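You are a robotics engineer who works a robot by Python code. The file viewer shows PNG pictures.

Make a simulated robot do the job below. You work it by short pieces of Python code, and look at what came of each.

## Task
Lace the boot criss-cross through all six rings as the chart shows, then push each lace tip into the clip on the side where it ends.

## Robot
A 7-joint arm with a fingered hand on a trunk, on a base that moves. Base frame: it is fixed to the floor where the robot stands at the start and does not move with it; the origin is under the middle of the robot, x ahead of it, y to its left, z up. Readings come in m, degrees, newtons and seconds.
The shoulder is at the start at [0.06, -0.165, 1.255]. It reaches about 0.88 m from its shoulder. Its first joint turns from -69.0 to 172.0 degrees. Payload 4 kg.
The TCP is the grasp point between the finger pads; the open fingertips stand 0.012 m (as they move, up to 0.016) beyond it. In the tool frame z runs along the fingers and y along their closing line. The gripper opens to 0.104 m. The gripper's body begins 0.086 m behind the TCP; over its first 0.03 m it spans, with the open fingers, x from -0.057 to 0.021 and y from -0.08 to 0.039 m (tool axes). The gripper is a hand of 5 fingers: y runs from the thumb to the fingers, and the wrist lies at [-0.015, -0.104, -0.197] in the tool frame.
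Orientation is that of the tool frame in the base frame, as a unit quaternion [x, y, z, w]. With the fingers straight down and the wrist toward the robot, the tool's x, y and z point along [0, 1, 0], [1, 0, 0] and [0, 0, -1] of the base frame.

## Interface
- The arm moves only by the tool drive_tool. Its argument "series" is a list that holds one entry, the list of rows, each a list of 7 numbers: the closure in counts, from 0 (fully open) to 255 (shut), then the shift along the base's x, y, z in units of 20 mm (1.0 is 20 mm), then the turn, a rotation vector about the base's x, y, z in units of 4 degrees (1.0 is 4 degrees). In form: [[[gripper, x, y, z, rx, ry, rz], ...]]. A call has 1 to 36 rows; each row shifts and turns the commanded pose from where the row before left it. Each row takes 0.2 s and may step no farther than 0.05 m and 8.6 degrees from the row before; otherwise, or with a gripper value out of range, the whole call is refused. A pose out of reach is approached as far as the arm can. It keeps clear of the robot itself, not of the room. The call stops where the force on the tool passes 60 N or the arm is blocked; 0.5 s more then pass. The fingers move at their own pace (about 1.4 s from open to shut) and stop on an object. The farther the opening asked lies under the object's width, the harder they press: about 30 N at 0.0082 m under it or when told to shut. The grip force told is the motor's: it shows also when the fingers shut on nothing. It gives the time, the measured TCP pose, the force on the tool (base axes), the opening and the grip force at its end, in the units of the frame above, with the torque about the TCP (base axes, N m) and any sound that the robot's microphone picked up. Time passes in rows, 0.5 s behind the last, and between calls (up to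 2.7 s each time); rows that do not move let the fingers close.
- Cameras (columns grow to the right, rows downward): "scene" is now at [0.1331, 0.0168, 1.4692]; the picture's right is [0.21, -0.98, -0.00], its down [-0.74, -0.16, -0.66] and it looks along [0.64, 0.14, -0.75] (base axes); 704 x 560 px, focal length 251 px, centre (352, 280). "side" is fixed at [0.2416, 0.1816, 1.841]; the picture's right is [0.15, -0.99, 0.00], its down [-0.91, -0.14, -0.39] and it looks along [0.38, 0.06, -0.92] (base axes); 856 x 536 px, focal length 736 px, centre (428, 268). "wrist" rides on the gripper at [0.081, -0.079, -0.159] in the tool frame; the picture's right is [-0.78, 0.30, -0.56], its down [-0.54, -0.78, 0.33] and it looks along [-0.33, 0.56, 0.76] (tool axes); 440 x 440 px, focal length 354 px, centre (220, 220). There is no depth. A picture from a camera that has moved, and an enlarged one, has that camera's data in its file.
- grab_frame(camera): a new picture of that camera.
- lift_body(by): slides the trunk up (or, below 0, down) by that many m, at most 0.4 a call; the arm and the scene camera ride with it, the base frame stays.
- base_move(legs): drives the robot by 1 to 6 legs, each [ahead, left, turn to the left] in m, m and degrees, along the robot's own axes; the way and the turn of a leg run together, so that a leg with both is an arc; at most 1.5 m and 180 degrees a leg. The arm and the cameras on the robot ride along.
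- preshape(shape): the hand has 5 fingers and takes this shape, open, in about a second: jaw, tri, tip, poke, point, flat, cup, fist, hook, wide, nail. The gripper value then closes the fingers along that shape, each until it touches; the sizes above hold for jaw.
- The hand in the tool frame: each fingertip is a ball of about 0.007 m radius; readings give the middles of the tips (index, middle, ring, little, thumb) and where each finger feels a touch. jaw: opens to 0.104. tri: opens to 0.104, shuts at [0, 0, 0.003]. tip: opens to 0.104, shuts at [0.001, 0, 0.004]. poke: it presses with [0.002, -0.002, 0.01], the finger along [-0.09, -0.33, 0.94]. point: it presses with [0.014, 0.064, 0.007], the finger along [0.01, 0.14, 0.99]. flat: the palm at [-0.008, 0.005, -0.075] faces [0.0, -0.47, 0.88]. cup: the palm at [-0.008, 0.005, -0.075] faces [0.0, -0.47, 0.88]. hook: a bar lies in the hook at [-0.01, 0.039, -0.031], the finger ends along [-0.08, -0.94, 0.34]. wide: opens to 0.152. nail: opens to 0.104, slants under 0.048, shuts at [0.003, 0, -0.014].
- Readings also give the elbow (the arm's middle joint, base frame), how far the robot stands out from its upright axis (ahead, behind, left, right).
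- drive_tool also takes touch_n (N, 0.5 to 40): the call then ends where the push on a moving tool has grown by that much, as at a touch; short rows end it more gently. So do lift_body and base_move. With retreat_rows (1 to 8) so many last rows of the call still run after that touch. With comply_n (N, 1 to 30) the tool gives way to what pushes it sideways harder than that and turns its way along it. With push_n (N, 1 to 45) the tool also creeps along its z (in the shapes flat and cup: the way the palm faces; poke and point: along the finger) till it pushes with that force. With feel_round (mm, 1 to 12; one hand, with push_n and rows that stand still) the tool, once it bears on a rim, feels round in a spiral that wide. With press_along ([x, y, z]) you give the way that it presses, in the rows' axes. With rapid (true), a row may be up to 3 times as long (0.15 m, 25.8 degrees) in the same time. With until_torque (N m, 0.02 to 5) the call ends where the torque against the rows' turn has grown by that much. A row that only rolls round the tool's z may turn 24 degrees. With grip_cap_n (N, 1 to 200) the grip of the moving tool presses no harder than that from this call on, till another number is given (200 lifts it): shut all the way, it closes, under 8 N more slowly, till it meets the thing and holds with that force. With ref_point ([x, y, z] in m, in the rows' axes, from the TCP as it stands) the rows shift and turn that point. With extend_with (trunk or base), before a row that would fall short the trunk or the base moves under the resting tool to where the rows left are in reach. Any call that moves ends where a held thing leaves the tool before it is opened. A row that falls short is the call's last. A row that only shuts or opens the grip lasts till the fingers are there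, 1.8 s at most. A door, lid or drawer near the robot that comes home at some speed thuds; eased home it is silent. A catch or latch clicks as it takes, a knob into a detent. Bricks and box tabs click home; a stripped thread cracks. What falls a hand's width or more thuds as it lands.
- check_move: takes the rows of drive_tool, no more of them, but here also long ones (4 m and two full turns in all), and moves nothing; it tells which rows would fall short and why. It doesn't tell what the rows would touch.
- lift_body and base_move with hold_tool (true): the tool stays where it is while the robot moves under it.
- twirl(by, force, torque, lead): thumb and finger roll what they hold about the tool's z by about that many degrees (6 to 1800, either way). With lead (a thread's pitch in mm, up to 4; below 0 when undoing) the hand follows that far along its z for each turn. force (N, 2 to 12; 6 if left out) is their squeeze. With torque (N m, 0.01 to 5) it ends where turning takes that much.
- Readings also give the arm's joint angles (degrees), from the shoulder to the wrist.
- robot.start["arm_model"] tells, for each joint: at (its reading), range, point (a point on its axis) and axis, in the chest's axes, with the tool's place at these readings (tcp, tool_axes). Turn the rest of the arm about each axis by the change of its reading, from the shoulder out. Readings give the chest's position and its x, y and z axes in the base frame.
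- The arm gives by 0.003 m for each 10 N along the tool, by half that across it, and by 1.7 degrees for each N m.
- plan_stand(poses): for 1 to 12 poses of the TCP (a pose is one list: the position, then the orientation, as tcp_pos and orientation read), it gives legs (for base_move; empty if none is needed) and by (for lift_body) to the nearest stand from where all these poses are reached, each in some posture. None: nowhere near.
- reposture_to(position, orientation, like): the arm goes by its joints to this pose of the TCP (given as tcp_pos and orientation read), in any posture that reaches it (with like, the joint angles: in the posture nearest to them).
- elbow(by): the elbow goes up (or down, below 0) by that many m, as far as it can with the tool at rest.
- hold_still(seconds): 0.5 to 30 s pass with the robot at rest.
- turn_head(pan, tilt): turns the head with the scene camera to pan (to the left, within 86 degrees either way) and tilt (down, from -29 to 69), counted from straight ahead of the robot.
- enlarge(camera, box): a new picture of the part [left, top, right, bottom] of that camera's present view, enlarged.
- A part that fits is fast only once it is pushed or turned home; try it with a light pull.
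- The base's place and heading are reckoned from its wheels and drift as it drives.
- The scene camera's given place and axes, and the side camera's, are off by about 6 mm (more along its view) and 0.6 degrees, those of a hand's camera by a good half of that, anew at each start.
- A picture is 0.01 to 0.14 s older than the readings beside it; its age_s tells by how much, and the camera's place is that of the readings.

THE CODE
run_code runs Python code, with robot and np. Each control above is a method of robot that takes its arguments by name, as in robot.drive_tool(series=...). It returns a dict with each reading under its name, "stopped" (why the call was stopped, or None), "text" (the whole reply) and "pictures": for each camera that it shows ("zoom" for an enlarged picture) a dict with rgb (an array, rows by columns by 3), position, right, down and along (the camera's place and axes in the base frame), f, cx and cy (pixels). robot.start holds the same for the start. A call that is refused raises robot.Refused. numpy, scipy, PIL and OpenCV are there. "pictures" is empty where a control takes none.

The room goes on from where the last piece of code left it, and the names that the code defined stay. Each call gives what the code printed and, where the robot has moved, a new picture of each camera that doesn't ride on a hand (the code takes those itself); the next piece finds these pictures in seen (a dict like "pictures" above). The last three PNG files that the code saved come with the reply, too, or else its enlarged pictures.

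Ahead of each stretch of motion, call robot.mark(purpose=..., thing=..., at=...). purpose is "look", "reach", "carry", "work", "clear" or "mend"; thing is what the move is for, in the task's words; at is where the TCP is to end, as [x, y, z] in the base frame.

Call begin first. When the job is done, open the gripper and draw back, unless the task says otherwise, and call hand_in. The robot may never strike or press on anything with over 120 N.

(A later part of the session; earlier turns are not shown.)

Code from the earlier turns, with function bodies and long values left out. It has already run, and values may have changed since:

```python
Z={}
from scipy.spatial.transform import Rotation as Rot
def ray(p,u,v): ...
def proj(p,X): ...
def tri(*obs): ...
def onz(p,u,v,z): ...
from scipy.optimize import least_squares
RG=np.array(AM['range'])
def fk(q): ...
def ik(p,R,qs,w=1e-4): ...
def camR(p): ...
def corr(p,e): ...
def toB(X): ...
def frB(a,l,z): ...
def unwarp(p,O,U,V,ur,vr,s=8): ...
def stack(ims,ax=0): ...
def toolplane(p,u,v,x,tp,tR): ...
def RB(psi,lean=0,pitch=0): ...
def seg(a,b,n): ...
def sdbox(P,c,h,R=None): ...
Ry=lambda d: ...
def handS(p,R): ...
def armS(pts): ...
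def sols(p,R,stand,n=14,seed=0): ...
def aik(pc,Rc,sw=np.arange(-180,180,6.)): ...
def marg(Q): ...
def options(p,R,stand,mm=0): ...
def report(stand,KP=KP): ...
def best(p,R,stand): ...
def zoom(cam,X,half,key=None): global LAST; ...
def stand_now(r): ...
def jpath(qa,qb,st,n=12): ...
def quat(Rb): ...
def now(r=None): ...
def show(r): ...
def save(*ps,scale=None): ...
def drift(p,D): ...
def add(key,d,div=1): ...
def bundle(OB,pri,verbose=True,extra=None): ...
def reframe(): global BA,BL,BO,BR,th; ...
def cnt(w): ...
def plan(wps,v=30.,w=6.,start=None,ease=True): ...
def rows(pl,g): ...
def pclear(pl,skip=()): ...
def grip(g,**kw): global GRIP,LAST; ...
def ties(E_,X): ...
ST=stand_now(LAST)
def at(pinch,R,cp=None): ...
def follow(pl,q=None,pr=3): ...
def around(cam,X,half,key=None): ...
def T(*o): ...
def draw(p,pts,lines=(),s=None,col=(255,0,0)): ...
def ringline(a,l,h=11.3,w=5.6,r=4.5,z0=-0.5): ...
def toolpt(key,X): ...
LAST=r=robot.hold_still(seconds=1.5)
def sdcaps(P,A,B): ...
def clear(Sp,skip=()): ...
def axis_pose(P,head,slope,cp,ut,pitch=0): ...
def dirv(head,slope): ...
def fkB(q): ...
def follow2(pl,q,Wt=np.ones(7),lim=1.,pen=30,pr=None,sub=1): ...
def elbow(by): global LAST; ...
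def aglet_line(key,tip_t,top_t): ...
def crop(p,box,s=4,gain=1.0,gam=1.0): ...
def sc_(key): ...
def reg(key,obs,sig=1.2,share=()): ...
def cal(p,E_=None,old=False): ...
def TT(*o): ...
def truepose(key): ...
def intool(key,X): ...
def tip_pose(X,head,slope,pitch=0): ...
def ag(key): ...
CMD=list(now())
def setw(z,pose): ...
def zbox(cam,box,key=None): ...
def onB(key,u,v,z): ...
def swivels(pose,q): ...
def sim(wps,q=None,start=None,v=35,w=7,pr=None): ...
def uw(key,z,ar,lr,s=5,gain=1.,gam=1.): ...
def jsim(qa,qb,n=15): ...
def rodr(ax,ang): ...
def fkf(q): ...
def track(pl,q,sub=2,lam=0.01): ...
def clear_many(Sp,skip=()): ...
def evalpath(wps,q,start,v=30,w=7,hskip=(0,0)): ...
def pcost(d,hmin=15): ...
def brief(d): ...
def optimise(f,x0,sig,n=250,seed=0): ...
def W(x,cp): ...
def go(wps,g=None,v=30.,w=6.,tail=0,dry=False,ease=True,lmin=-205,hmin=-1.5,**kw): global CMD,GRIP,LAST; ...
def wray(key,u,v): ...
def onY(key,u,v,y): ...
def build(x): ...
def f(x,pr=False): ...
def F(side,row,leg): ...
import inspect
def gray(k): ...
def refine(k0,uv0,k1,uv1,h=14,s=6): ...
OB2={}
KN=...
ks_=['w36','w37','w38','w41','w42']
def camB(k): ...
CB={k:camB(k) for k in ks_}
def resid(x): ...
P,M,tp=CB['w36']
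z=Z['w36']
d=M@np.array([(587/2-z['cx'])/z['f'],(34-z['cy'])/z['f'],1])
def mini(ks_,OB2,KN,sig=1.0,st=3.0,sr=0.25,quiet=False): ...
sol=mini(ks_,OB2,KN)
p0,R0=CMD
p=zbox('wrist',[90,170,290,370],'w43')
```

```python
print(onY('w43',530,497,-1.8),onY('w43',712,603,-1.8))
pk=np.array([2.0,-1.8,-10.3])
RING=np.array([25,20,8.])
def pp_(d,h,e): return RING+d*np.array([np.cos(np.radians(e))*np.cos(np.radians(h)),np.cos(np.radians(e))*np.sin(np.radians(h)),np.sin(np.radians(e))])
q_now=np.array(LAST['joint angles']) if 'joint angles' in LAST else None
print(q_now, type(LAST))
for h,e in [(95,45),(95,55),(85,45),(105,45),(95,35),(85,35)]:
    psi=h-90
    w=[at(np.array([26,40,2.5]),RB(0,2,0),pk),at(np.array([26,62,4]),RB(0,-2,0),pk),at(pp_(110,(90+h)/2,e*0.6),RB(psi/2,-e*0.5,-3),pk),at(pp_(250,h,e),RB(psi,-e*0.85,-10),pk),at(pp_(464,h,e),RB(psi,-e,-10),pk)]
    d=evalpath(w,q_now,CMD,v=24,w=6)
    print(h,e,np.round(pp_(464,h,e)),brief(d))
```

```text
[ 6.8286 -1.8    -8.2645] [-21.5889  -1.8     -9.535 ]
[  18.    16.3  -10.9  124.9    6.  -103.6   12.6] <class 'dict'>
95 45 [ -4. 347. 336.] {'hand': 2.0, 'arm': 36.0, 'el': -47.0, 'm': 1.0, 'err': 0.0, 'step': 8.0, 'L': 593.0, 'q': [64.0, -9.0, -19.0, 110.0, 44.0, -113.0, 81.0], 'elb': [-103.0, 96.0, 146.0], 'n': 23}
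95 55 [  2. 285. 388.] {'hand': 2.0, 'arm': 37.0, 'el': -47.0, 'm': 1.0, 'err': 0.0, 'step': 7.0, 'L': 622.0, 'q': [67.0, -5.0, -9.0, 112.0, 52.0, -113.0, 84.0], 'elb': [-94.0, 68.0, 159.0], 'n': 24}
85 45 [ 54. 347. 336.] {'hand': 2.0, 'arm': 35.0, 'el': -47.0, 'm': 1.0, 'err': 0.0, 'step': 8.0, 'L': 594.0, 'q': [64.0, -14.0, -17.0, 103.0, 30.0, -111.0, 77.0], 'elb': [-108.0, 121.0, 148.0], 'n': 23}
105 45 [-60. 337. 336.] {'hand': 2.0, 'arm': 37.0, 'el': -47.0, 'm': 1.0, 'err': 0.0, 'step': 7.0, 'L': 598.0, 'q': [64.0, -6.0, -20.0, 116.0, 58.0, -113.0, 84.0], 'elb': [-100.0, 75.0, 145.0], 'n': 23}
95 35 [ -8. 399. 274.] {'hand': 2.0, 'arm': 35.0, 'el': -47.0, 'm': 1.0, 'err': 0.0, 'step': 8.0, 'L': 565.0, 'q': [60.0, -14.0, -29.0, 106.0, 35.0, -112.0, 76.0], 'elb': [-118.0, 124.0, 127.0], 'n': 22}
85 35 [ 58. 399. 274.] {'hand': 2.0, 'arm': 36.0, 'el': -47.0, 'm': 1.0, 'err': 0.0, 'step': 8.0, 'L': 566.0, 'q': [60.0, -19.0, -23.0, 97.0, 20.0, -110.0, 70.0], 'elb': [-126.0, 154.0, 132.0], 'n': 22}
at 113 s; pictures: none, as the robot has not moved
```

```python
def pullB(h,e,pit,d=464):
    psi=h-90
    return [at(np.array([26,40,2.3]),RB(0,3,0.5),pk),at(np.array([26,62,4]),RB(0,-2,1),pk),at(pp_(110,(90+h)/2,e*0.6),RB(psi/2,-e*0.5,pit*0.4),pk),at(pp_(250,h,e),RB(psi,-e*0.85,pit*0.8),pk),at(pp_(d,h,e),RB(psi,-e,pit),pk)]
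for h,e,pit in [(90,40,10),(90,40,20),(90,40,30),(100,40,15),(80,40,15),(90,30,15),(90,25,10)]:
    d=evalpath(pullB(h,e,pit),q_now,CMD,v=24,w=6)
    print(h,e,pit,np.round(pp_(464,h,e)),brief(d))
print(RG)
for psi in (110,120,135):
  for pit in (-15,-25,-40):
    for X in ([-95,255,-185],[-60,240,-185]):
        p,R=at(np.array(X,float),RB(psi,0,pit),pk)
        try:
            o=options(p,R,ST)
            print(psi,pit,X,clear(handS(p,R)),str(o)[:200])
        except Exception as e_: print('err',e_); break
```

```text
90 40 10 [ 25. 375. 306.] {'hand': 2.0, 'arm': 69.0, 'el': -46.0, 'm': 1.0, 'err': 0.0, 'step': 4.0, 'L': 577.0, 'q': [51.0, -22.0, -21.0, 114.0, 12.0, -104.0, 55.0], 'elb': [-156.0, 168.0, 92.0], 'n': 22}
90 40 20 [ 25. 375. 306.] {'hand': 2.0, 'arm': 74.0, 'el': -46.0, 'm': 1.0, 'err': 0.0, 'step': 4.0, 'L': 584.0, 'q': [46.0, -22.0, -23.0, 118.0, 8.0, -96.0, 48.0], 'elb': [-173.0, 169.0, 70.0], 'n': 22}
90 40 30 [ 25. 375. 306.] {'hand': 2.0, 'arm': 74.0, 'el': -46.0, 'm': 1.0, 'err': 0.0, 'step': 3.0, 'L': 596.0, 'q': [41.0, -22.0, -25.0, 121.0, 4.0, -87.0, 41.0], 'elb': [-194.0, 168.0, 48.0], 'n': 22}
100 40 15 [-37. 370. 306.] {'hand': 2.0, 'arm': 69.0, 'el': -46.0, 'm': 1.0, 'err': 0.0, 'step': 4.0, 'L': 586.0, 'q': [47.0, -22.0, -22.0, 125.0, 20.0, -107.0, 50.0], 'elb': [-170.0, 168.0, 73.0], 'n': 22}
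80 40 15 [ 87. 370. 306.] {'hand': 2.0, 'arm': 74.0, 'el': -46.0, 'm': 1.0, 'err': 0.0, 'step': 4.0, 'L': 581.0, 'q': [52.0, -22.0, -22.0, 108.0, 2.0, -94.0, 54.0], 'elb': [-155.0, 166.0, 93.0], 'n': 22}
90 30 15 [ 25. 422. 240.] {'hand': 2.0, 'arm': 74.0, 'el': -46.0, 'm': 1.0, 'err': 0.0, 'step': 4.0, 'L': 553.0, 'q': [44.0, -22.0, -34.0, 111.0, 0.0, -97.0, 52.0], 'elb': [-182.0, 171.0, 61.0], 'n': 22}
90 25 10 [ 25. 441. 204.] {'hand': 2.0, 'arm': 74.0, 'el': -46.0, 'm': 1.0, 'err': 0.0, 'step': 4.0, 'L': 536.0, 'q': [45.0, -22.0, -38.0, 106.0, -1.0, -99.0, 55.0], 'elb': [-182.0, 173.0, 63.0], 'n': 22}
[[ -66.  170.]
 [ -23.  147.]
 [-147.  147.]
 [   2.  144.]
 [-164.  164.]
 [-115.  115.]
 [-172.  172.]]
110 -15 [-95, 255, -185] (6.7, 'table') (array([[  95.1381,    2.1365, -145.6752,   97.3376,  114.0207,  -14.7804,  -40.9126],
       [  92.5324,    5.6551, -141.3904,   97.3376,  105.1155,  -19.1474,  -35.5974],
       [  89.6483,    8.964
110 -15 [-60, 240, -185] (6.7, 'table') (array([[  94.4577,    4.7083, -145.1967,   91.8846,  128.5927,  -18.671 ,  -58.6789],
       [  91.9176,    8.0479, -140.615 ,   91.8846,  118.0387,  -22.3811,  -51.7339],
       [  89.0897,   11.170
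110 -25 [-95, 255, -185] (1.1, 'table') (array([[  95.8034,   -3.1712, -144.6944,   96.8442,   97.4028,  -23.3802,  -19.9129],
       [  93.16  ,    0.2943, -140.6355,   96.8442,   92.7177,  -27.9748,  -18.9743],
       [  90.2726,    3.560
110 -25 [-60, 240, -185] (1.1, 'table') (array([[  95.1273,   -0.2316, -144.4466,   91.8937,  107.654 ,  -25.1852,  -34.1755],
       [  92.5647,    3.0797, -140.0837,   91.8937,  101.4527,  -29.4762,  -31.7501],
       [  89.7449,    6.182
110 -40 [-95, 255, -185] (-6.9, 'table') (array([[  94.9782,  -11.6601, -143.8268,   93.169 ,   93.0923,  -38.1802,   -9.5467],
       [  92.3292,   -8.3284, -140.0319,   93.169 ,   89.0033,  -42.659 ,   -9.4204],
       [  89.4825,   -5.179
110 -40 [-60, 240, -185] (-6.9, 'table') (array([[  94.2832,   -8.3141, -143.7878,   88.9616,   97.0133,  -38.8943,  -18.5213],
       [  91.7388,   -5.1091, -139.6862,   88.9616,   92.4409,  -43.2012,  -17.9791],
       [  88.9803,   -2.096
120 -15 [-95, 255, -185] (6.7, 'table') (array([[  94.9217,    1.2793, -145.3534,   95.4712,  125.8844,  -18.5131,  -61.2395],
       [  92.336 ,    4.7318, -141.0437,   95.4712,  115.7231,  -22.439 ,  -54.5571],
       [  89.4791,    7.976
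120 -15 [-60, 240, -185] (6.7, 'table') (array([[  94.1581,    3.7519, -144.9011,   89.9337,  135.2152,  -23.0568,  -73.8199],
       [  91.6472,    7.0225, -140.299 ,   89.9337,  124.9883,  -26.3961,  -67.1055],
       [  88.8572,   10.077
120 -25 [-95, 255, -185] (1.1, 'table') (array([[  95.7357,   -3.6965, -144.5742,   96.2565,  102.7974,  -24.4398,  -34.3508],
       [  93.0966,   -0.2523, -140.519 ,   96.2565,   97.3373,  -28.9611,  -32.5649],
       [  90.2167,    2.992
120 -25 [-60, 240, -185] (1.1, 'table') (array([[  95.0397,   -0.7666, -144.3424,   91.3148,  111.9112,  -26.6888,  -47.5099],
       [  92.4844,    2.524 , -139.9842,   91.3148,  105.2805,  -30.8705,  -44.5888],
       [  89.6754,    5.607
120 -40 [-95, 255, -185] (-6.9, 'table') (array([[  95.169 ,  -11.9608, -143.9137,   94.5164,   90.8289,  -37.8629,  -16.6355],
       [  92.4954,   -8.5867, -140.1831,   94.5164,   86.9942,  -42.3909,  -16.7689],
       [  89.6259,   -5.394
120 -40 [-60, 240, -185] (-6.9, 'table') (array([[  94.5263,   -8.471 , -143.8843,   90.4593,   94.7581,  -38.4189,  -25.6761],
       [  91.9546,   -5.2179, -139.8427,   90.4593,   90.4238,  -42.793 ,  -25.3721],
       [  89.1692,   -2.155
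135 -15 [-95, 255, -185] (6.7, 'table') (array([[  94.5775,   -0.3337, -144.9072,   92.8354,  133.9559,  -25.0142,  -81.9204],
       [  92.0227,    3.0254, -140.5807,   92.8354,  124.3482,  -28.4832,  -75.6521],
       [  89.2088,    6.178
135 -15 [-60, 240, -185] (6.7, 'table') (array([[  93.7073,    2.0402, -144.5037,   87.2197,  139.2804,  -29.8576,  -90.6617],
       [  91.2402,    5.2149, -139.89  ,   87.2197,  130.136 ,  -32.8847,  -84.9112],
       [  88.5078,    8.177
135 -25 [-95, 255, -185] (1.1, 'table') (array([[  95.6548,   -4.5433, -144.4139,   95.562 ,  108.792 ,  -26.7234,  -53.8943],
       [  93.0193,   -1.1249, -140.3735,   95.562 ,  102.6579,  -31.1201,  -51.3356],
       [  90.1483,    2.095
135 -25 [-60, 240, -185] (1.1, 'table') (array([[  94.9391,   -1.605 , -144.2079,   90.6582,  116.199 ,  -29.4114,  -65.4384],
       [  92.3912,    1.6614, -139.8652,   90.6582,  109.3257,  -33.4573,  -62.1848],
       [  89.5949,    4.721
135 -40 [-95, 255, -185] (-6.9, 'table') (array([[  95.4519,  -12.0892, -144.1149,   96.7537,   87.112 ,  -37.3148,  -27.2014],
       [  92.7447,   -8.6432, -140.4738,   96.7537,   83.7152,  -41.9093,  -27.7793],
       [  89.8428,   -5.376
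135 -40 [-60, 240, -185] (-6.9, 'table') (array([[  94.8886,   -8.3851, -144.0902,   92.8894,   91.1084,  -37.6329,  -36.3968],
       [  92.2784,   -5.0529, -140.1311,   92.8894,   87.1839,  -42.1016,  -36.5007],
       [  89.4535,   -1.910
at 113 s; pictures: none, as the robot has not moved
```

```python
w=pullB(85,48,20)
d=evalpath(w,q_now,CMD,v=24,w=6); print(brief(d))
robot.mark(purpose="work", thing="pull the lace through the left bottom ring", at=[float(x) for x in frB(*w[-1][0])])
pl1=[at(np.array([25.5,36,2.0]),RB(0,4,0.5),pk),at(np.array([25.5,46,3.0]),RB(0,1,0.5),pk),at(np.array([25.5,60,4.5]),RB(0,-2,1),pk)]
r=go(pl1,v=6,w=3,hmin=-3.5,ease=True)
p=zbox('wrist',[130,190,330,390],'w44')
save(p)
```

```text
{'hand': 2.0, 'arm': 64.0, 'el': -46.0, 'm': 1.0, 'err': 0.0, 'step': 3.0, 'L': 606.0, 'q': [51.0, -22.0, -13.0, 117.0, 12.0, -96.0, 48.0], 'elb': [-154.0, 164.0, 91.0], 'n': 23}
rows 8 hand ((-0.3, 'rings'), 0, 8) elbow l min -50 joint margin 14 err 0.0 arm (72.4, 'plate') end [  16.   11.   -3.  124.   17. -100.   15. -301.  -28.  -42.]
t 114.5 stop None tcpB [28.4 60.3 -4.4] F [-0.2, -1.2, -0.5] w 0.0002 gf 3.8 q [17.4, 12.1, -8.5, 125.4, 9.8, -102.4, 15.3] elbow [-294.  -29.  -38.] tips [0.0053, 0.004, -0.0125] [0.0013, -0.0091, -0.0141] chestz 1.2547
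    touch: [[0.0023, -0.0009, -0.0094], -, -, -, [0.0023, -0.0036, -0.0102]]
    joints allow a turn about the tool's z of: [60.0, -230.0]
read-cmd [0.96 1.93 1.38] [-0.24  0.05 -0.42]
at 115 s; pictures: scene, side, v0.png
```

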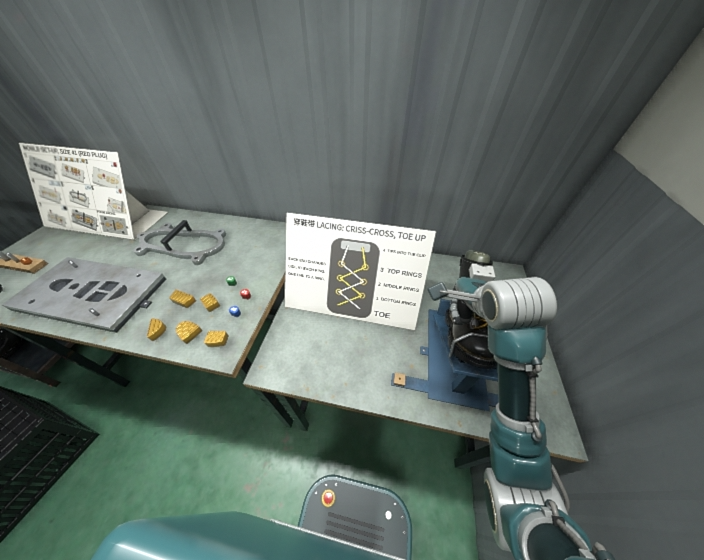

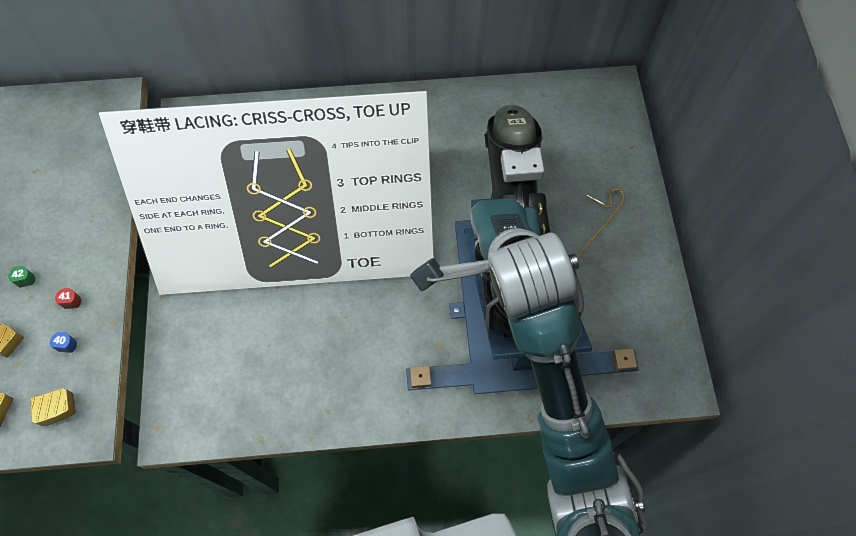

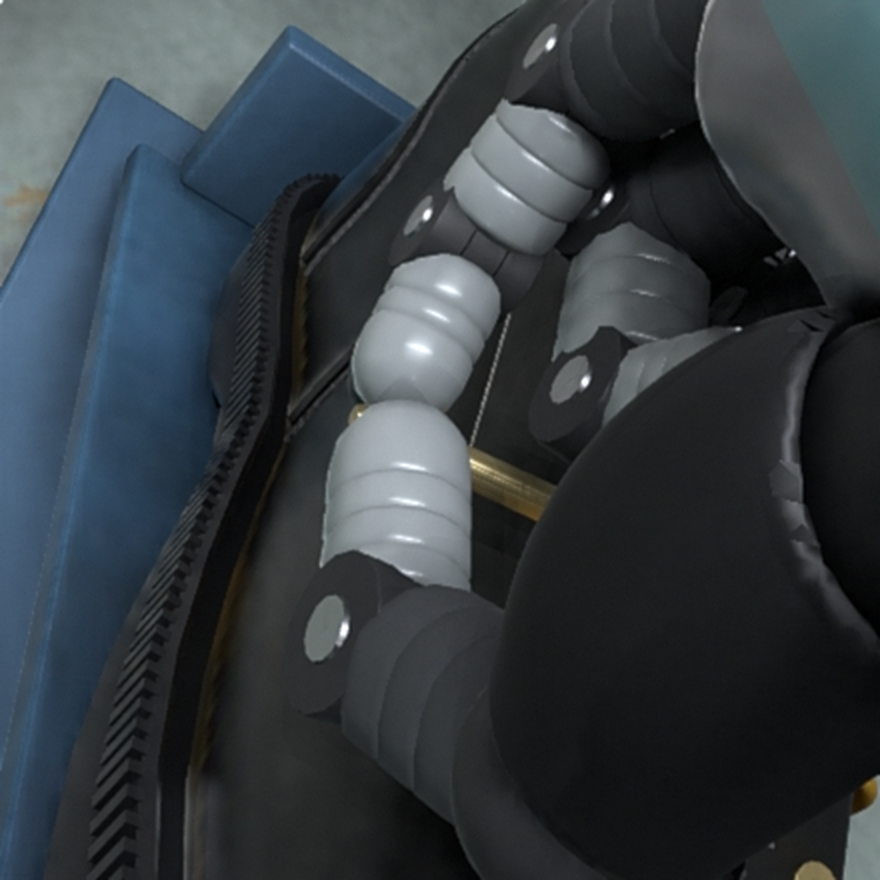

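```python
h,e,pit=85,48,20
w=[at(pp_(110,87,e*0.6),RB(-2,-e*0.5,pit*0.4),pk),at(pp_(230,h,e),RB(-5,-e*0.85,pit*0.8),pk),at(pp_(330,h,e),RB(-5,-e,pit),pk)]
r=go(w,v=24,w=6)
p1=around('side',frB(25,-10,-20),120,'d45')
p2=around('scene',frB(25,0,-20),90,'s45')
save(p1,p2)
```

```text
rows 16 hand ((10.6, 'rings'), 0, 16) elbow l min -22 joint margin 8 err 0.2 arm (67.1, 'plate') end [  33.  -15.   -3.  129.   23.  -93.   35. -215.  123.   10.]
t 118.1 stop None tcpB [ 47.9 249.5 248. ] F [0.0, -0.1, -0.3] w 0.0002 gf 3.7 q [43.8, 13.0, -22.9, 130.0, 29.6, -86.4, 64.1] elbow [-170.  -32.   45.] tips [0.0053, 0.004, -0.0125] [0.0013, -0.0091, -0.0141] chestz 1.2527
    touch: [[0.002, -0.001, -0.009], -, -, -, [0.0017, -0.0041, -0.009]]
    joints allow a turn about the tool's z of: [90.0, -240.0]
read-cmd [-1.46  3.64  1.97] [ 0.25  0.18 -0.2 ]
at 118 s; pictures: scene, side, v0.png, v1.png
```

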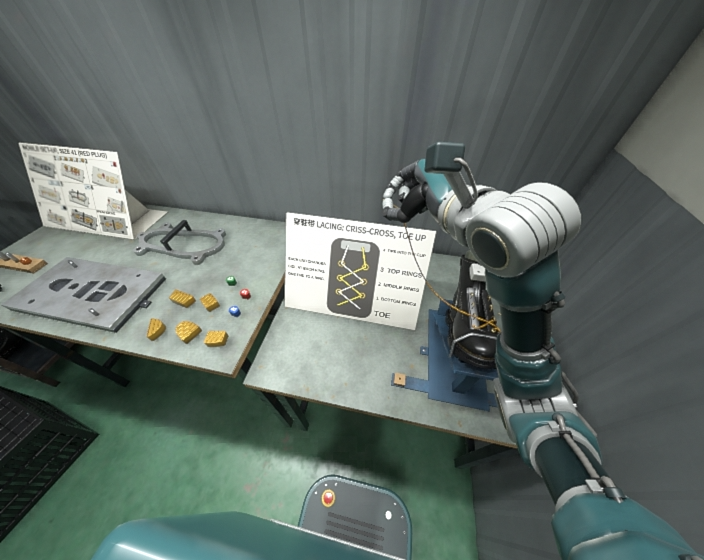

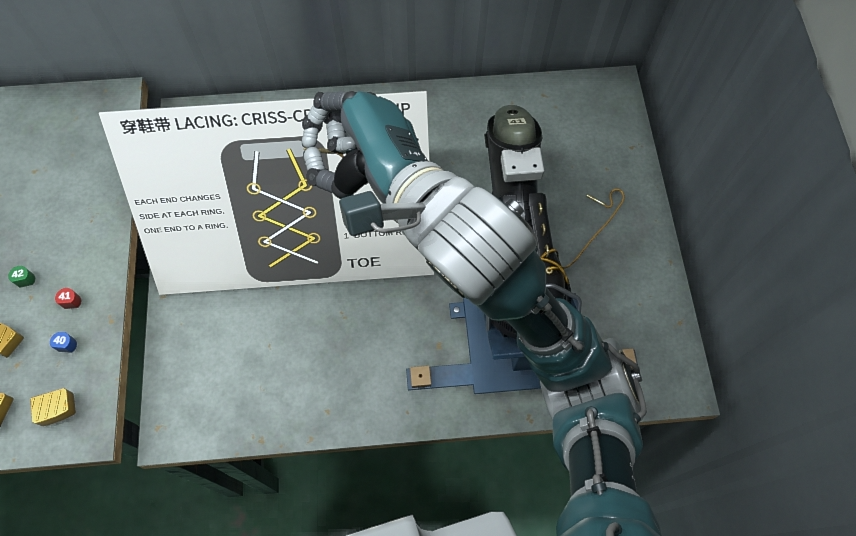

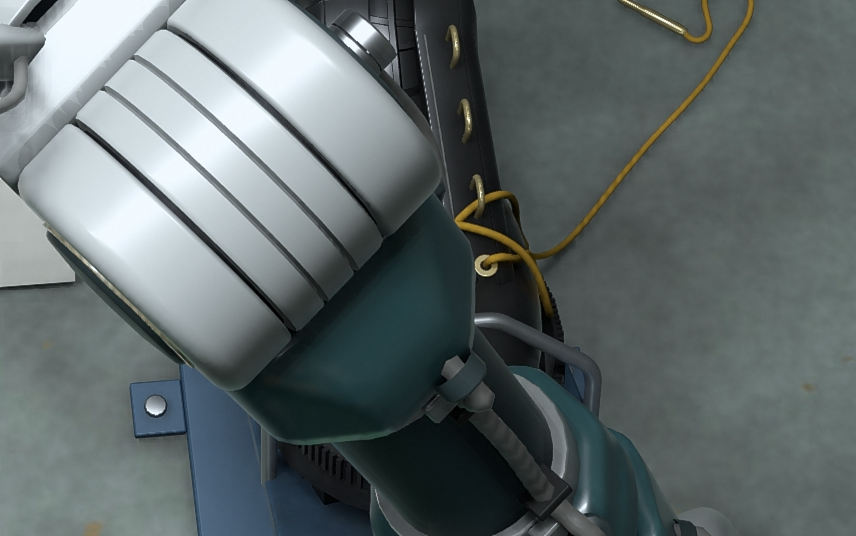

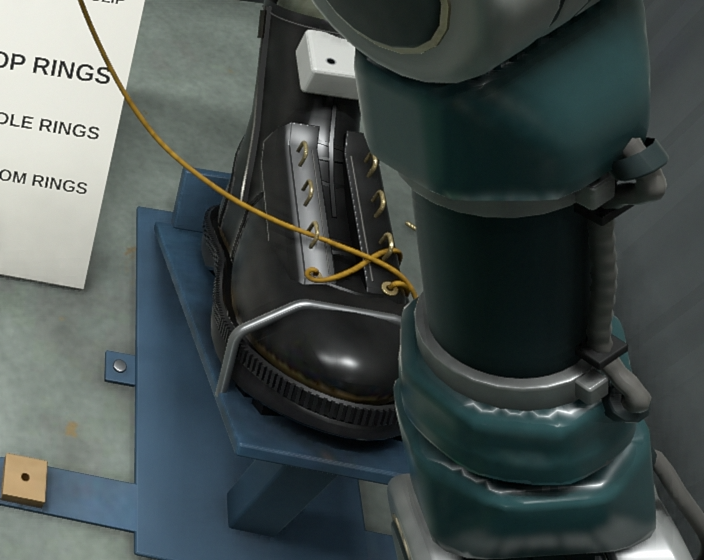

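```python
r=go([at(pp_(425,h,e),RB(-5,-e,pit),pk)],v=24,w=6)
p1=around('side',frB(25,-10,-10),60,'d46')
p2=around('scene',frB(25,0,-10),60,'s46')
save(p1,p2)
```

```text
rows 6 hand ((235.4, 'chart'), 0, 6) elbow l min -31 joint margin 16 err 0.2 arm (28.3, 'toe') end [  53.    4.  -25.  122.   28.  -86.   68. -129.   21.   85.]
t 120.9 stop None tcpB [ 54.5 308.8 319.1] F [1.1, -0.2, -0.8] w 0.0002 gf 4.1 q [64.7, 12.5, -36.0, 121.3, 31.8, -88.2, 79.5] elbow [-102.  -28.  144.] tips [0.0039, 0.003, -0.0137] [0.003, -0.0104, -0.015] chestz 1.2526
    touch: [[0.0013, -0.0024, -0.0095], -, -, -, [0.0004, -0.004, -0.0097]]
    joints allow a turn about the tool's z of: [90.0, -240.0]
read-cmd [-0.35 -0.41  2.47] [ 0.18  0.25 -0.18]
at 121 s; pictures: scene, side, v0.png, v1.png
```

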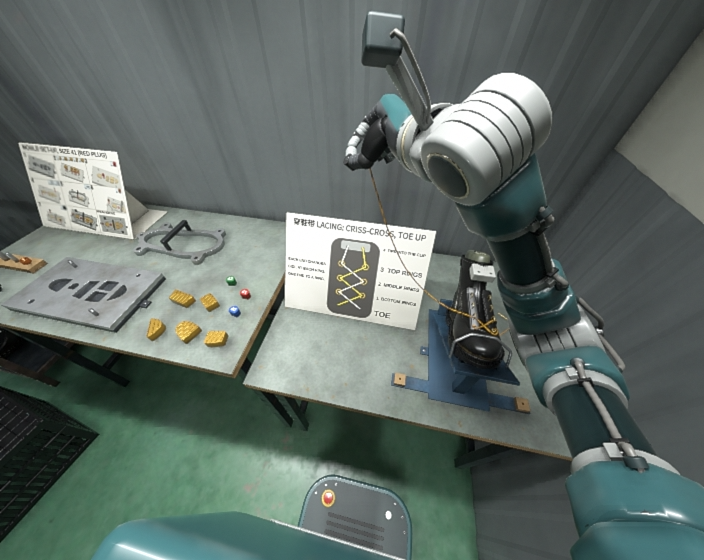

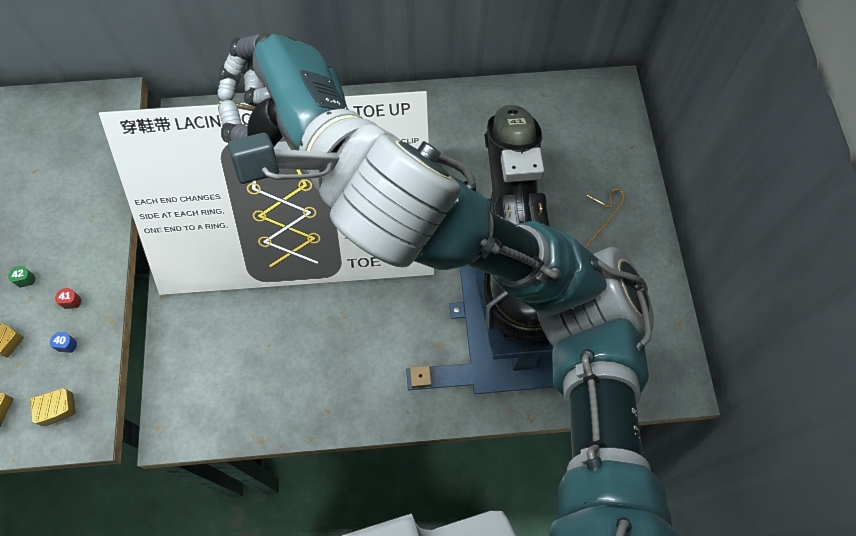

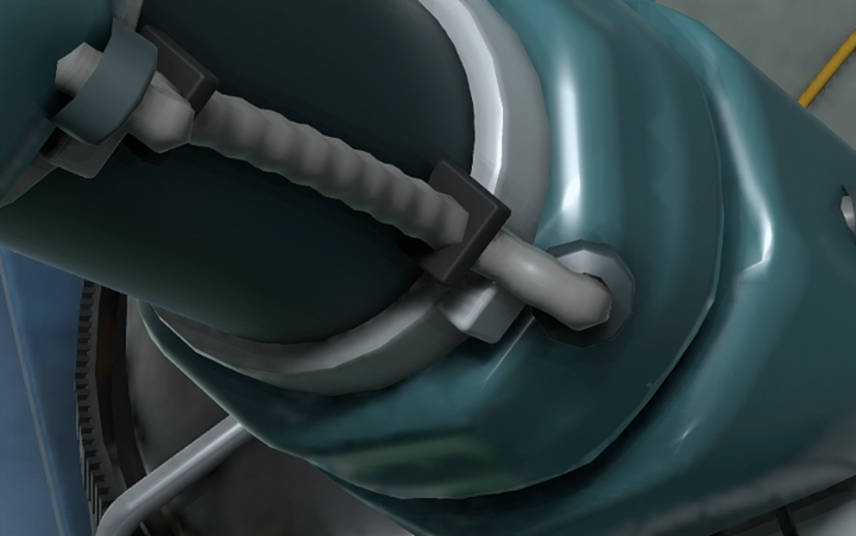

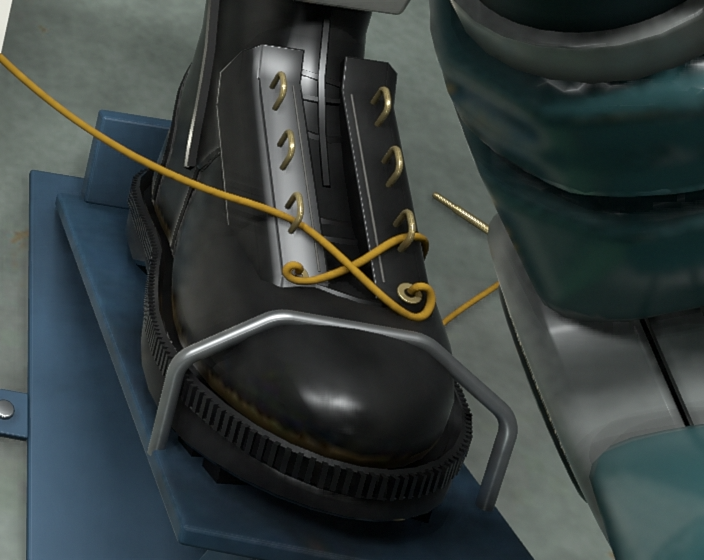

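```python
r=go([at(pp_(459,h,e),RB(-5,-e,pit),pk)],v=8,w=6)
p2=around('scene',frB(25,0,-10),60,'s47')
p=zbox('wrist',[170,230,290,350],'w47')
save(p2,p)
```

```text
rows 6 hand ((285.4, 'chart'), 0, 6) elbow l min -33 joint margin 23 err 0.0 arm (59.4, 'toe') end [  64.   10.  -34.  118.   32.  -82.   80. -103.  -12.  140.]
t 122.6 stop None tcpB [ 57.7 333.6 341.7] F [0.5, -0.1, 0.0] w 0.0002 gf 4.0 q [73.8, 13.5, -42.6, 117.0, 34.7, -86.0, 86.5] elbow [-85. -31. 191.] tips [0.0039, 0.003, -0.0137] [0.003, -0.0104, -0.015] chestz 1.2531
    touch: [[0.0015, -0.0017, -0.009], -, -, -, [0.0016, -0.0037, -0.0093]]
    joints allow a turn about the tool's z of: [90.0, -240.0]
read-cmd [ 0.84  1.71 -0.19] [-0.01  0.26 -0.14]
at 123 s; pictures: scene, side, v0.png, v1.png
```

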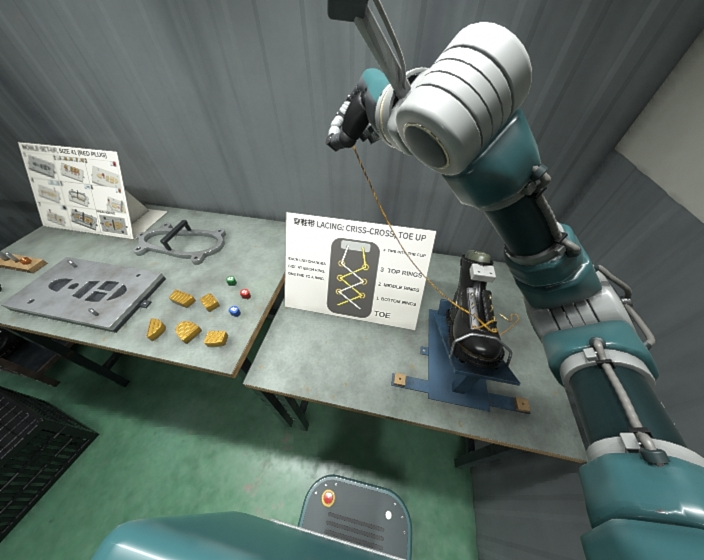

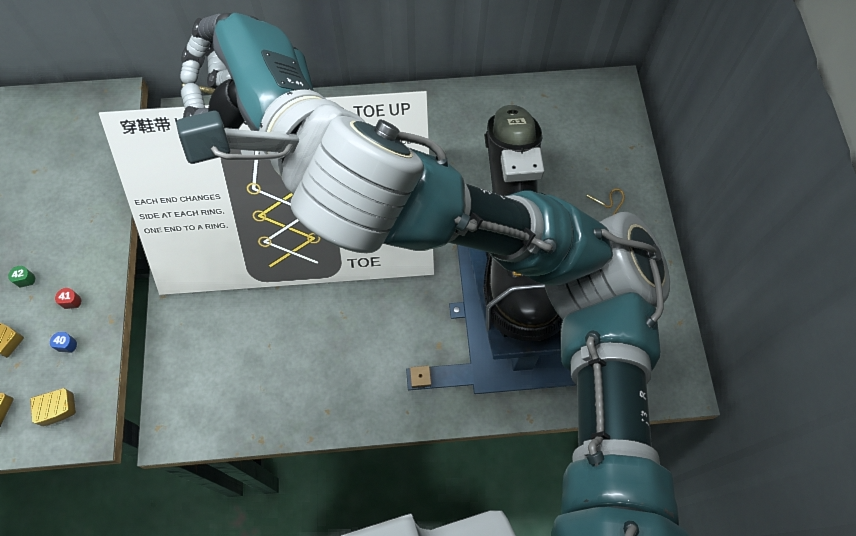

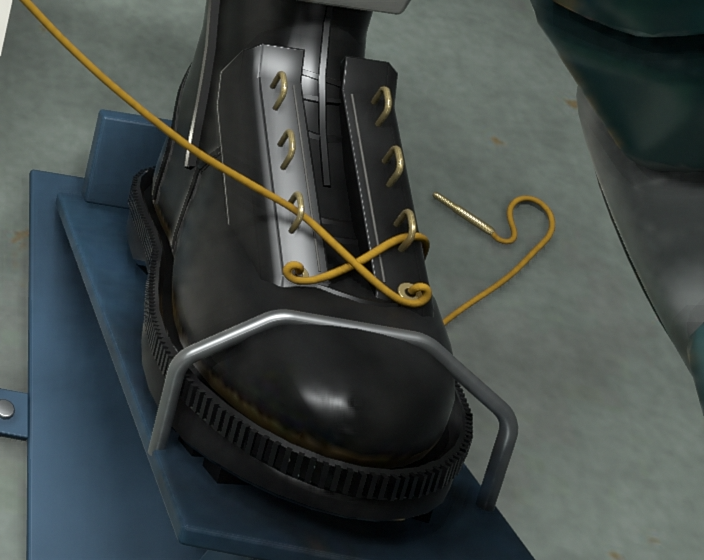

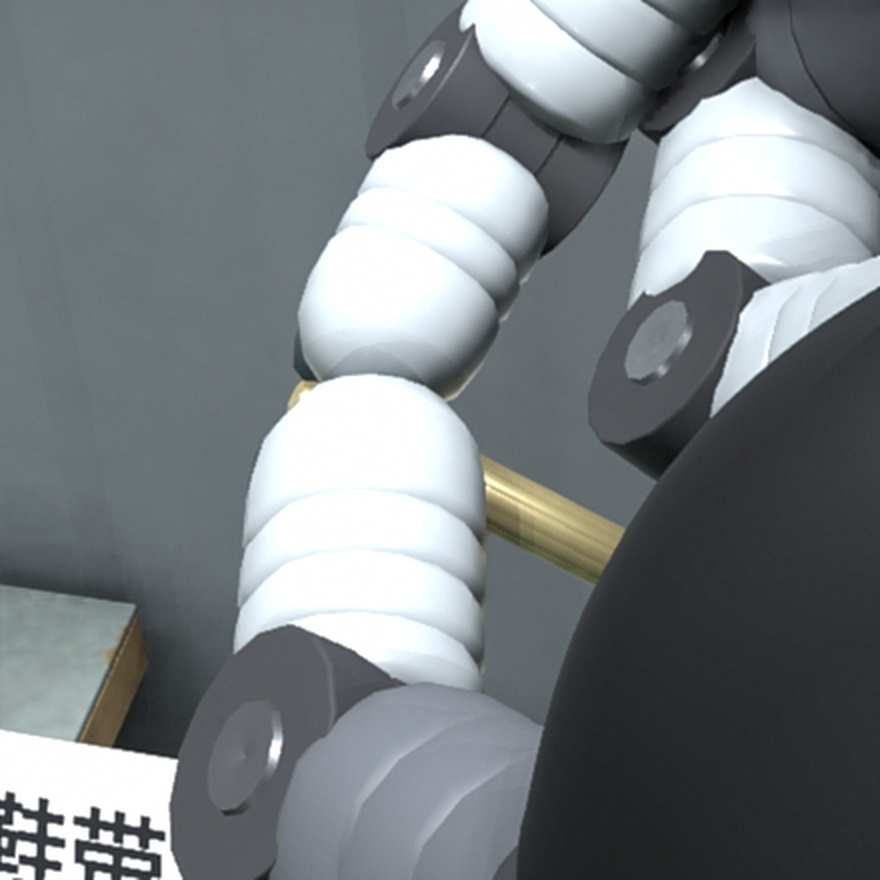

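```python
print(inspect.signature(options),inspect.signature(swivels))
def bestq(p,R):
    o=options(p,R,ST)
    return o
o=bestq(*at(np.array([-95,262,-197.]),RB(-60,0,0),pk))
print(len(o),[np.shape(x) for x in o])
def summ(p,R):
    o=options(p,R,ST)
    if o is None or len(o[0])==0: return 'none'
    Q=o[0]; m=np.minimum(Q-RG[:,0],RG[:,1]-Q).min(1); i=m.argmax()
    return f"m {m[i]:.0f} q {np.round(Q[i])}"
for X in ([-95,262,-197],[-60,270,-197],[35,230,-197],[0,300,-197]):
    for psi in (-70,-60,-45,-30):
        print(X,psi,summ(*at(np.array(X,float),RB(psi,0,0),pk)))
```

```text
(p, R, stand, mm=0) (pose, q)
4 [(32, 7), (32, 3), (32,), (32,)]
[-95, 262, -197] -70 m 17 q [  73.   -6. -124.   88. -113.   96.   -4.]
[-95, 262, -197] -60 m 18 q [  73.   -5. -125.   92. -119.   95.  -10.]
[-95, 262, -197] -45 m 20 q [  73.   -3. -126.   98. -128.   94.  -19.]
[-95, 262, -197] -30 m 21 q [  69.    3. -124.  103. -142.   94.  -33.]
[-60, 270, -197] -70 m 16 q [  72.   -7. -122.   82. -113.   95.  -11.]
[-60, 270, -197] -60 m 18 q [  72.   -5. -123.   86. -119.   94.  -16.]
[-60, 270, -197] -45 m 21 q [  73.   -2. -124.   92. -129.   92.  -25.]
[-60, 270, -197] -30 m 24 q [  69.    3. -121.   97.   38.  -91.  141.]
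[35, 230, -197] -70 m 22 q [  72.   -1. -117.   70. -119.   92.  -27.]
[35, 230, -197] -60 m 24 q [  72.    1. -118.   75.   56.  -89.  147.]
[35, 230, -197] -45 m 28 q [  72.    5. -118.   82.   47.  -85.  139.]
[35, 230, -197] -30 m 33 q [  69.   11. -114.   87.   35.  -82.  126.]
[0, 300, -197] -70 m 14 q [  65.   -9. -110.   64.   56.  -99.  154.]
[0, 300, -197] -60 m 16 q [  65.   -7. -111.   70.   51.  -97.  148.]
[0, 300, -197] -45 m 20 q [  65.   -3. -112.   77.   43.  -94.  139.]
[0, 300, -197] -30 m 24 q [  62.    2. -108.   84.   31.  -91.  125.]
at 123 s; pictures: none, as the robot has not moved
```

```python
q_now=np.array(LAST['joint angles'])
def parkB(x):
    return [at(pp_(464,h,e),RB(-5,-e,pit),pk),
     at(np.array([x[0],x[1],x[2]]),RB(x[3],x[4],x[5]),pk),
     at(np.array([x[6],x[7],x[8]]),RB(x[9],x[10],x[11]),pk),
     at(np.array([-80,305,-130.]),RB(105,x[12],x[13]),pk),
     at(np.array([-108,258,-176.]),RB(122,-5,-25),pk)]
x0=np.array([15,390,170,25,-40,10, -50,365,-20,70,-25,-10, -15,-22.])
d=evalpath(parkB(x0),q_now,CMD,v=30,w=7); print(brief(d))
print(d.keys())
out=go(parkB(x0),v=30,w=7,dry=True)
```

```text
{'hand': 10.0, 'arm': 20.0, 'el': -51.0, 'm': 27.0, 'err': 0.0, 'step': 8.0, 'L': 907.0, 'q': [55.0, 14.0, -88.0, 90.0, 71.0, -82.0, -41.0], 'elb': [-140.0, -29.0, 80.0], 'n': 25}
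dict_keys(['hand', 'arm', 'el', 'm', 'err', 'step', 'L', 'q', 'elb', 'n', 'o'])
rows 25 hand ((10.1, 'table'), 24, 25) elbow l min -51 joint margin 27 err 0.3 arm (11.7, 'toe') end [  55.   14.  -88.   90.   71.  -82.  -41. -140.  -29.   80.]
every row is in reach
at 123 s; pictures: scene, side
```

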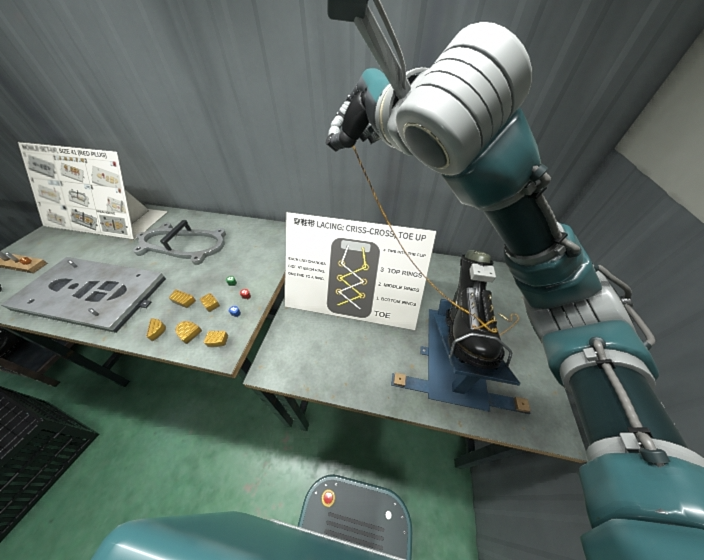

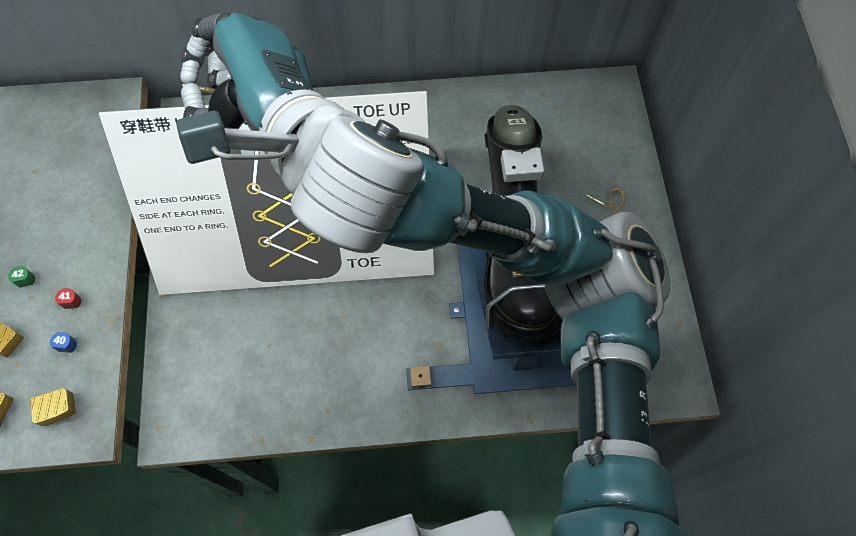

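```python
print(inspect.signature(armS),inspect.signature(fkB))
def sw(p,R,qref=None,step=2):
    Q,El,m,D=options(p,R,ST)
    out=[]
    for q,e_ in zip(Q,El):
        if qref is not None and np.abs(q-qref).max()>70: continue
        out.append((q,e_))
    return out
qref=np.array([55,14,-88,90,71,-82,-41.])
p,R=parkB(x0)[-1]
o=sw(p,R,qref)
print(o[0])
try:
    print(fkB(o[0][0]))
except Exception as ex: print(ex)
try:
    print(armS(o[0][0]))
except Exception as ex: print(ex)
print(d['o'][-1] if hasattr(d['o'],'__len__') else d['o'])
```

```text
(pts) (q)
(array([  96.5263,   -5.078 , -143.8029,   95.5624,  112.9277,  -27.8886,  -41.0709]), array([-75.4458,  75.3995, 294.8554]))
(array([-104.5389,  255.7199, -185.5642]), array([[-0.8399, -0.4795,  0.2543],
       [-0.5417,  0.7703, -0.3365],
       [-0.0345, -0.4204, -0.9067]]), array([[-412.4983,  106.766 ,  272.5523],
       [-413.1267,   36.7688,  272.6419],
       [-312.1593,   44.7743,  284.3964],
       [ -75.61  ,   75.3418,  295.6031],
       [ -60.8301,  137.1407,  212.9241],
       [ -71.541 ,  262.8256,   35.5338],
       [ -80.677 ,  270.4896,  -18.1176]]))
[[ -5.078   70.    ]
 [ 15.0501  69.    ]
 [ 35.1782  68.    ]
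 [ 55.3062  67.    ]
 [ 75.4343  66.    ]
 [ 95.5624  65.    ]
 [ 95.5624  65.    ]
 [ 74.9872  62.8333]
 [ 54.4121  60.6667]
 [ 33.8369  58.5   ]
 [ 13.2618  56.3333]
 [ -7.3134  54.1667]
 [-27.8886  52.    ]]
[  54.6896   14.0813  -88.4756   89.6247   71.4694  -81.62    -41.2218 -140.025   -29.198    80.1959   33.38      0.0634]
at 123 s; pictures: none, as the robot has not moved
```

```python
def armclear(q):
    return clear(armS(fkB(q)[2]))
def sweep(p,R,j2r=(-20,60),j5sign=None):
    Q,El,m,D=options(p,R,ST)
    out=[]
    for q,e_ in zip(Q,El):
        if j5sign is not None and q[5]*j5sign<0: continue
        out.append((q,e_,armclear(q)))
    return out
for X,psi,pi_,ln in [([-108,258,-176.],122,-25,-5),([-108,258,-172.],122,-40,-5),([-108,290,-172.],122,-40,-5)]:
    print(X,psi,pi_)
    for q,e_,c in sweep(*at(np.array(X),RB(psi,ln,pi_),pk),j5sign=-1)[::3]:
        print('  ',np.round(q),np.round(e_),c)
```

```text
[-108, 258, -176.0] 122 -25
   [  97.   -5. -144.   96.  113.  -28.  -41.] [-75.  75. 295.] (133.6, 'toe')
   [  88.    4. -131.   96.   96.  -41.  -35.] [-74.  22. 246.] (107.7, 'toe')
   [  77.   12. -117.   96.   84.  -55.  -35.] [-88. -18. 188.] (72.3, 'toe')
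   [  64.   16. -102.   96.   74.  -68.  -38.] [-116.  -41.  126.] (37.9, 'toe')
   [ 51.  17. -85.  96.  64. -81. -43.] [-155.  -45.   66.] (12.6, 'toe')
   [ 38.  14. -69.  96.  52. -93. -50.] [-202.  -29.   13.] (13.6, 'plate')
   [  26.    8.  -54.   96.   39. -102.  -60.] [-252.    5.  -26.] (36.6, 'plate')
   [  17.   -1.  -41.   96.   24. -110.  -72.] [-300.   54.  -48.] (71.2, 'plate')
   [   9.  -11.  -30.   96.    7. -113.  -86.] [-342.  113.  -52.] (106.4, 'plate')
[-108, 258, -172.0] 122 -40
   [  99.  -16. -146.   95.  104.  -36.  -22.] [-91. 140. 308.] (179.6, 'toe')
   [  91.   -6. -135.   95.   90.  -49.  -20.] [-76.  86. 264.] (148.9, 'toe')
   [  81.    2. -123.   95.   79.  -62.  -21.] [-79.  41. 208.] (108.6, 'toe')
   [  69.    7. -109.   95.   69.  -76.  -25.] [-98.   9. 147.] (63.9, 'toe')
   [ 57.  10. -95.  95.  58. -88. -31.] [-131.   -6.   86.] (27.9, 'toe')
   [ 44.   9. -80.  95.  46. -98. -40.] [-177.   -2.   31.] (21.8, 'plate')
   [  31.    6.  -66.   95.   31. -107.  -51.] [-229.   20.  -13.] (44.3, 'plate')
   [  20.   -1.  -53.   95.   15. -112.  -64.] [-283.   57.  -42.] (83.5, 'plate')
   [  11.  -10.  -41.   95.   -3. -114.  -79.] [-333.  106.  -51.] (128.5, 'plate')
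   [   3.  -20.  -30.   95.  -20. -111.  -93.] [-376.  163.  -42.] (153.2, 'table')
[-108, 290, -172.0] 122 -40
   [  99.  -21. -146.   90.  109.  -37.  -25.] [-99. 164. 303.] (185.2, 'table')
   [  90.  -11. -135.   90.   94.  -50.  -21.] [-82. 114. 260.] (169.2, 'toe')
   [  81.   -4. -123.   90.   82.  -63.  -22.] [-81.  71. 207.] (123.8, 'toe')
   [  70.    2. -110.   90.   71.  -75.  -25.] [-96.  41. 148.] (72.9, 'toe')
   [ 58.   5. -96.  90.  59. -87. -31.] [-127.   26.   88.] (30.9, 'toe')
   [ 45.   4. -82.  90.  46. -98. -39.] [-169.   28.   35.] (21.7, 'plate')
   [  33.    1.  -68.   90.   32. -106.  -49.] [-219.   47.   -7.] (44.2, 'plate')
   [  23.   -5.  -55.   90.   15. -111.  -61.] [-272.   80.  -35.] (91.5, 'plate')
   [  13.  -13.  -43.   90.   -2. -112.  -75.] [-323.  125.  -44.] (139.0, 'plate')
   [   5.  -22.  -33.   90.  -20. -110.  -89.] [-367.  176.  -35.] (154.9, 'table')
at 123 s; pictures: none, as the robot has not moved
```

```python
wB=[at(pp_(464,h,e),RB(-5,-e,pit),pk),
     at(np.array([10,392,170.]),RB(25,-40,8),pk),
     at(np.array([-55,372,-10.]),RB(70,-25,-15),pk),
     at(np.array([-78,330,-100.]),RB(100,-16,-28),pk)]
wB_end=at(np.array([-110,268,-172.]),RB(122,-5,-36),pk)
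print(brief(evalpath(wB+[wB_end],q_now,CMD,v=30,w=7)))
robot.mark(purpose="carry", thing="lay the lace tip on the table on the left", at=[float(x) for x in frB(*wB_end[0])])
r=go(wB,v=30,w=7)
q_now=np.array(LAST['joint angles']); print(armclear(q_now))
```

```text
{'hand': 8.0, 'arm': 34.0, 'el': -45.0, 'm': 25.0, 'err': 0.0, 'step': 8.0, 'L': 912.0, 'q': [58.0, 8.0, -94.0, 88.0, 67.0, -86.0, -32.0], 'elb': [-126.0, 7.0, 92.0], 'n': 26}
rows 22 hand ((84.4, 'table'), 21, 22) elbow l min -45 joint margin 25 err 0.3 arm (45.4, 'toe') end [  60.    2.  -80.   75.   81.  -90.  -18. -116.   41.  107.]
t 128.3 stop None tcpB [ -79.8  328.8 -108. ] F [0.1, -0.4, -0.3] w 0.0002 gf 3.8 q [62.9, 4.5, -84.8, 82.6, 78.2, -85.0, -15.5] elbow [-106.   29.  117.] tips [0.0039, 0.003, -0.0137] [0.0019, -0.0098, -0.0146] chestz 1.256
    touch: [[0.0009, -0.0014, -0.0086], -, -, -, [0.0011, -0.0041, -0.0103]]
    joints allow a turn about the tool's z of: [130.0, -70.0]
read-cmd [-1.46  2.18  2.03] [ 0.29 -0.17 -0.19]
(57.7, 'toe')
at 128 s; pictures: scene, side
```

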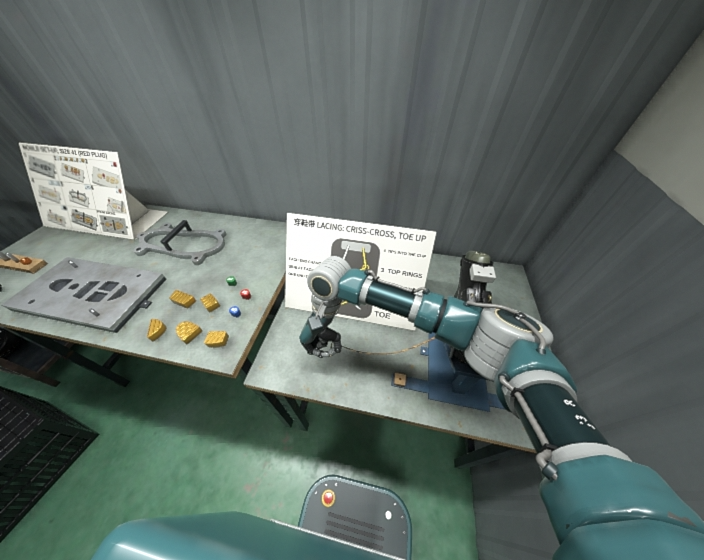

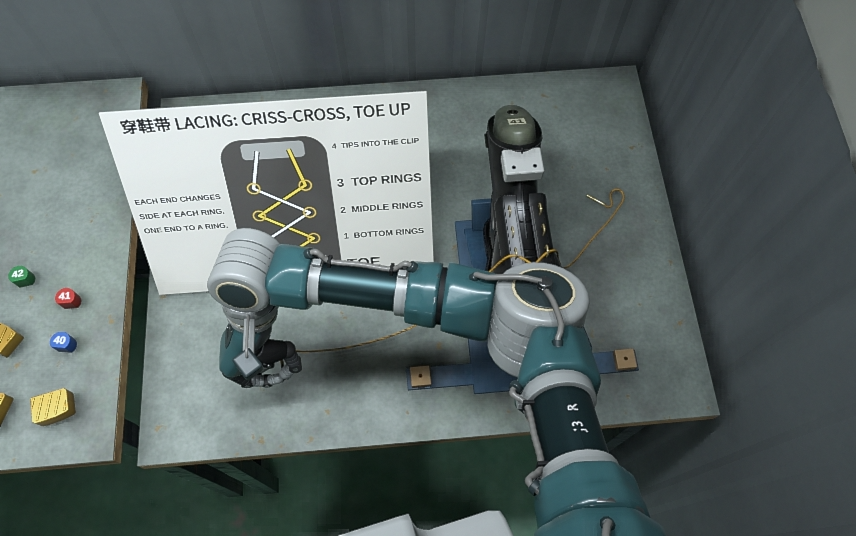

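```python
p1=zbox('side',[200,270,480,445],'d48')
p2=zbox('scene',[285,300,445,400],'s48')
p3=zbox('wrist',[0,0,440,440],'w48')
save(p1,p2,p3)
```

```text
at 128 s; pictures: v0.png, v1.png, v2.png
```

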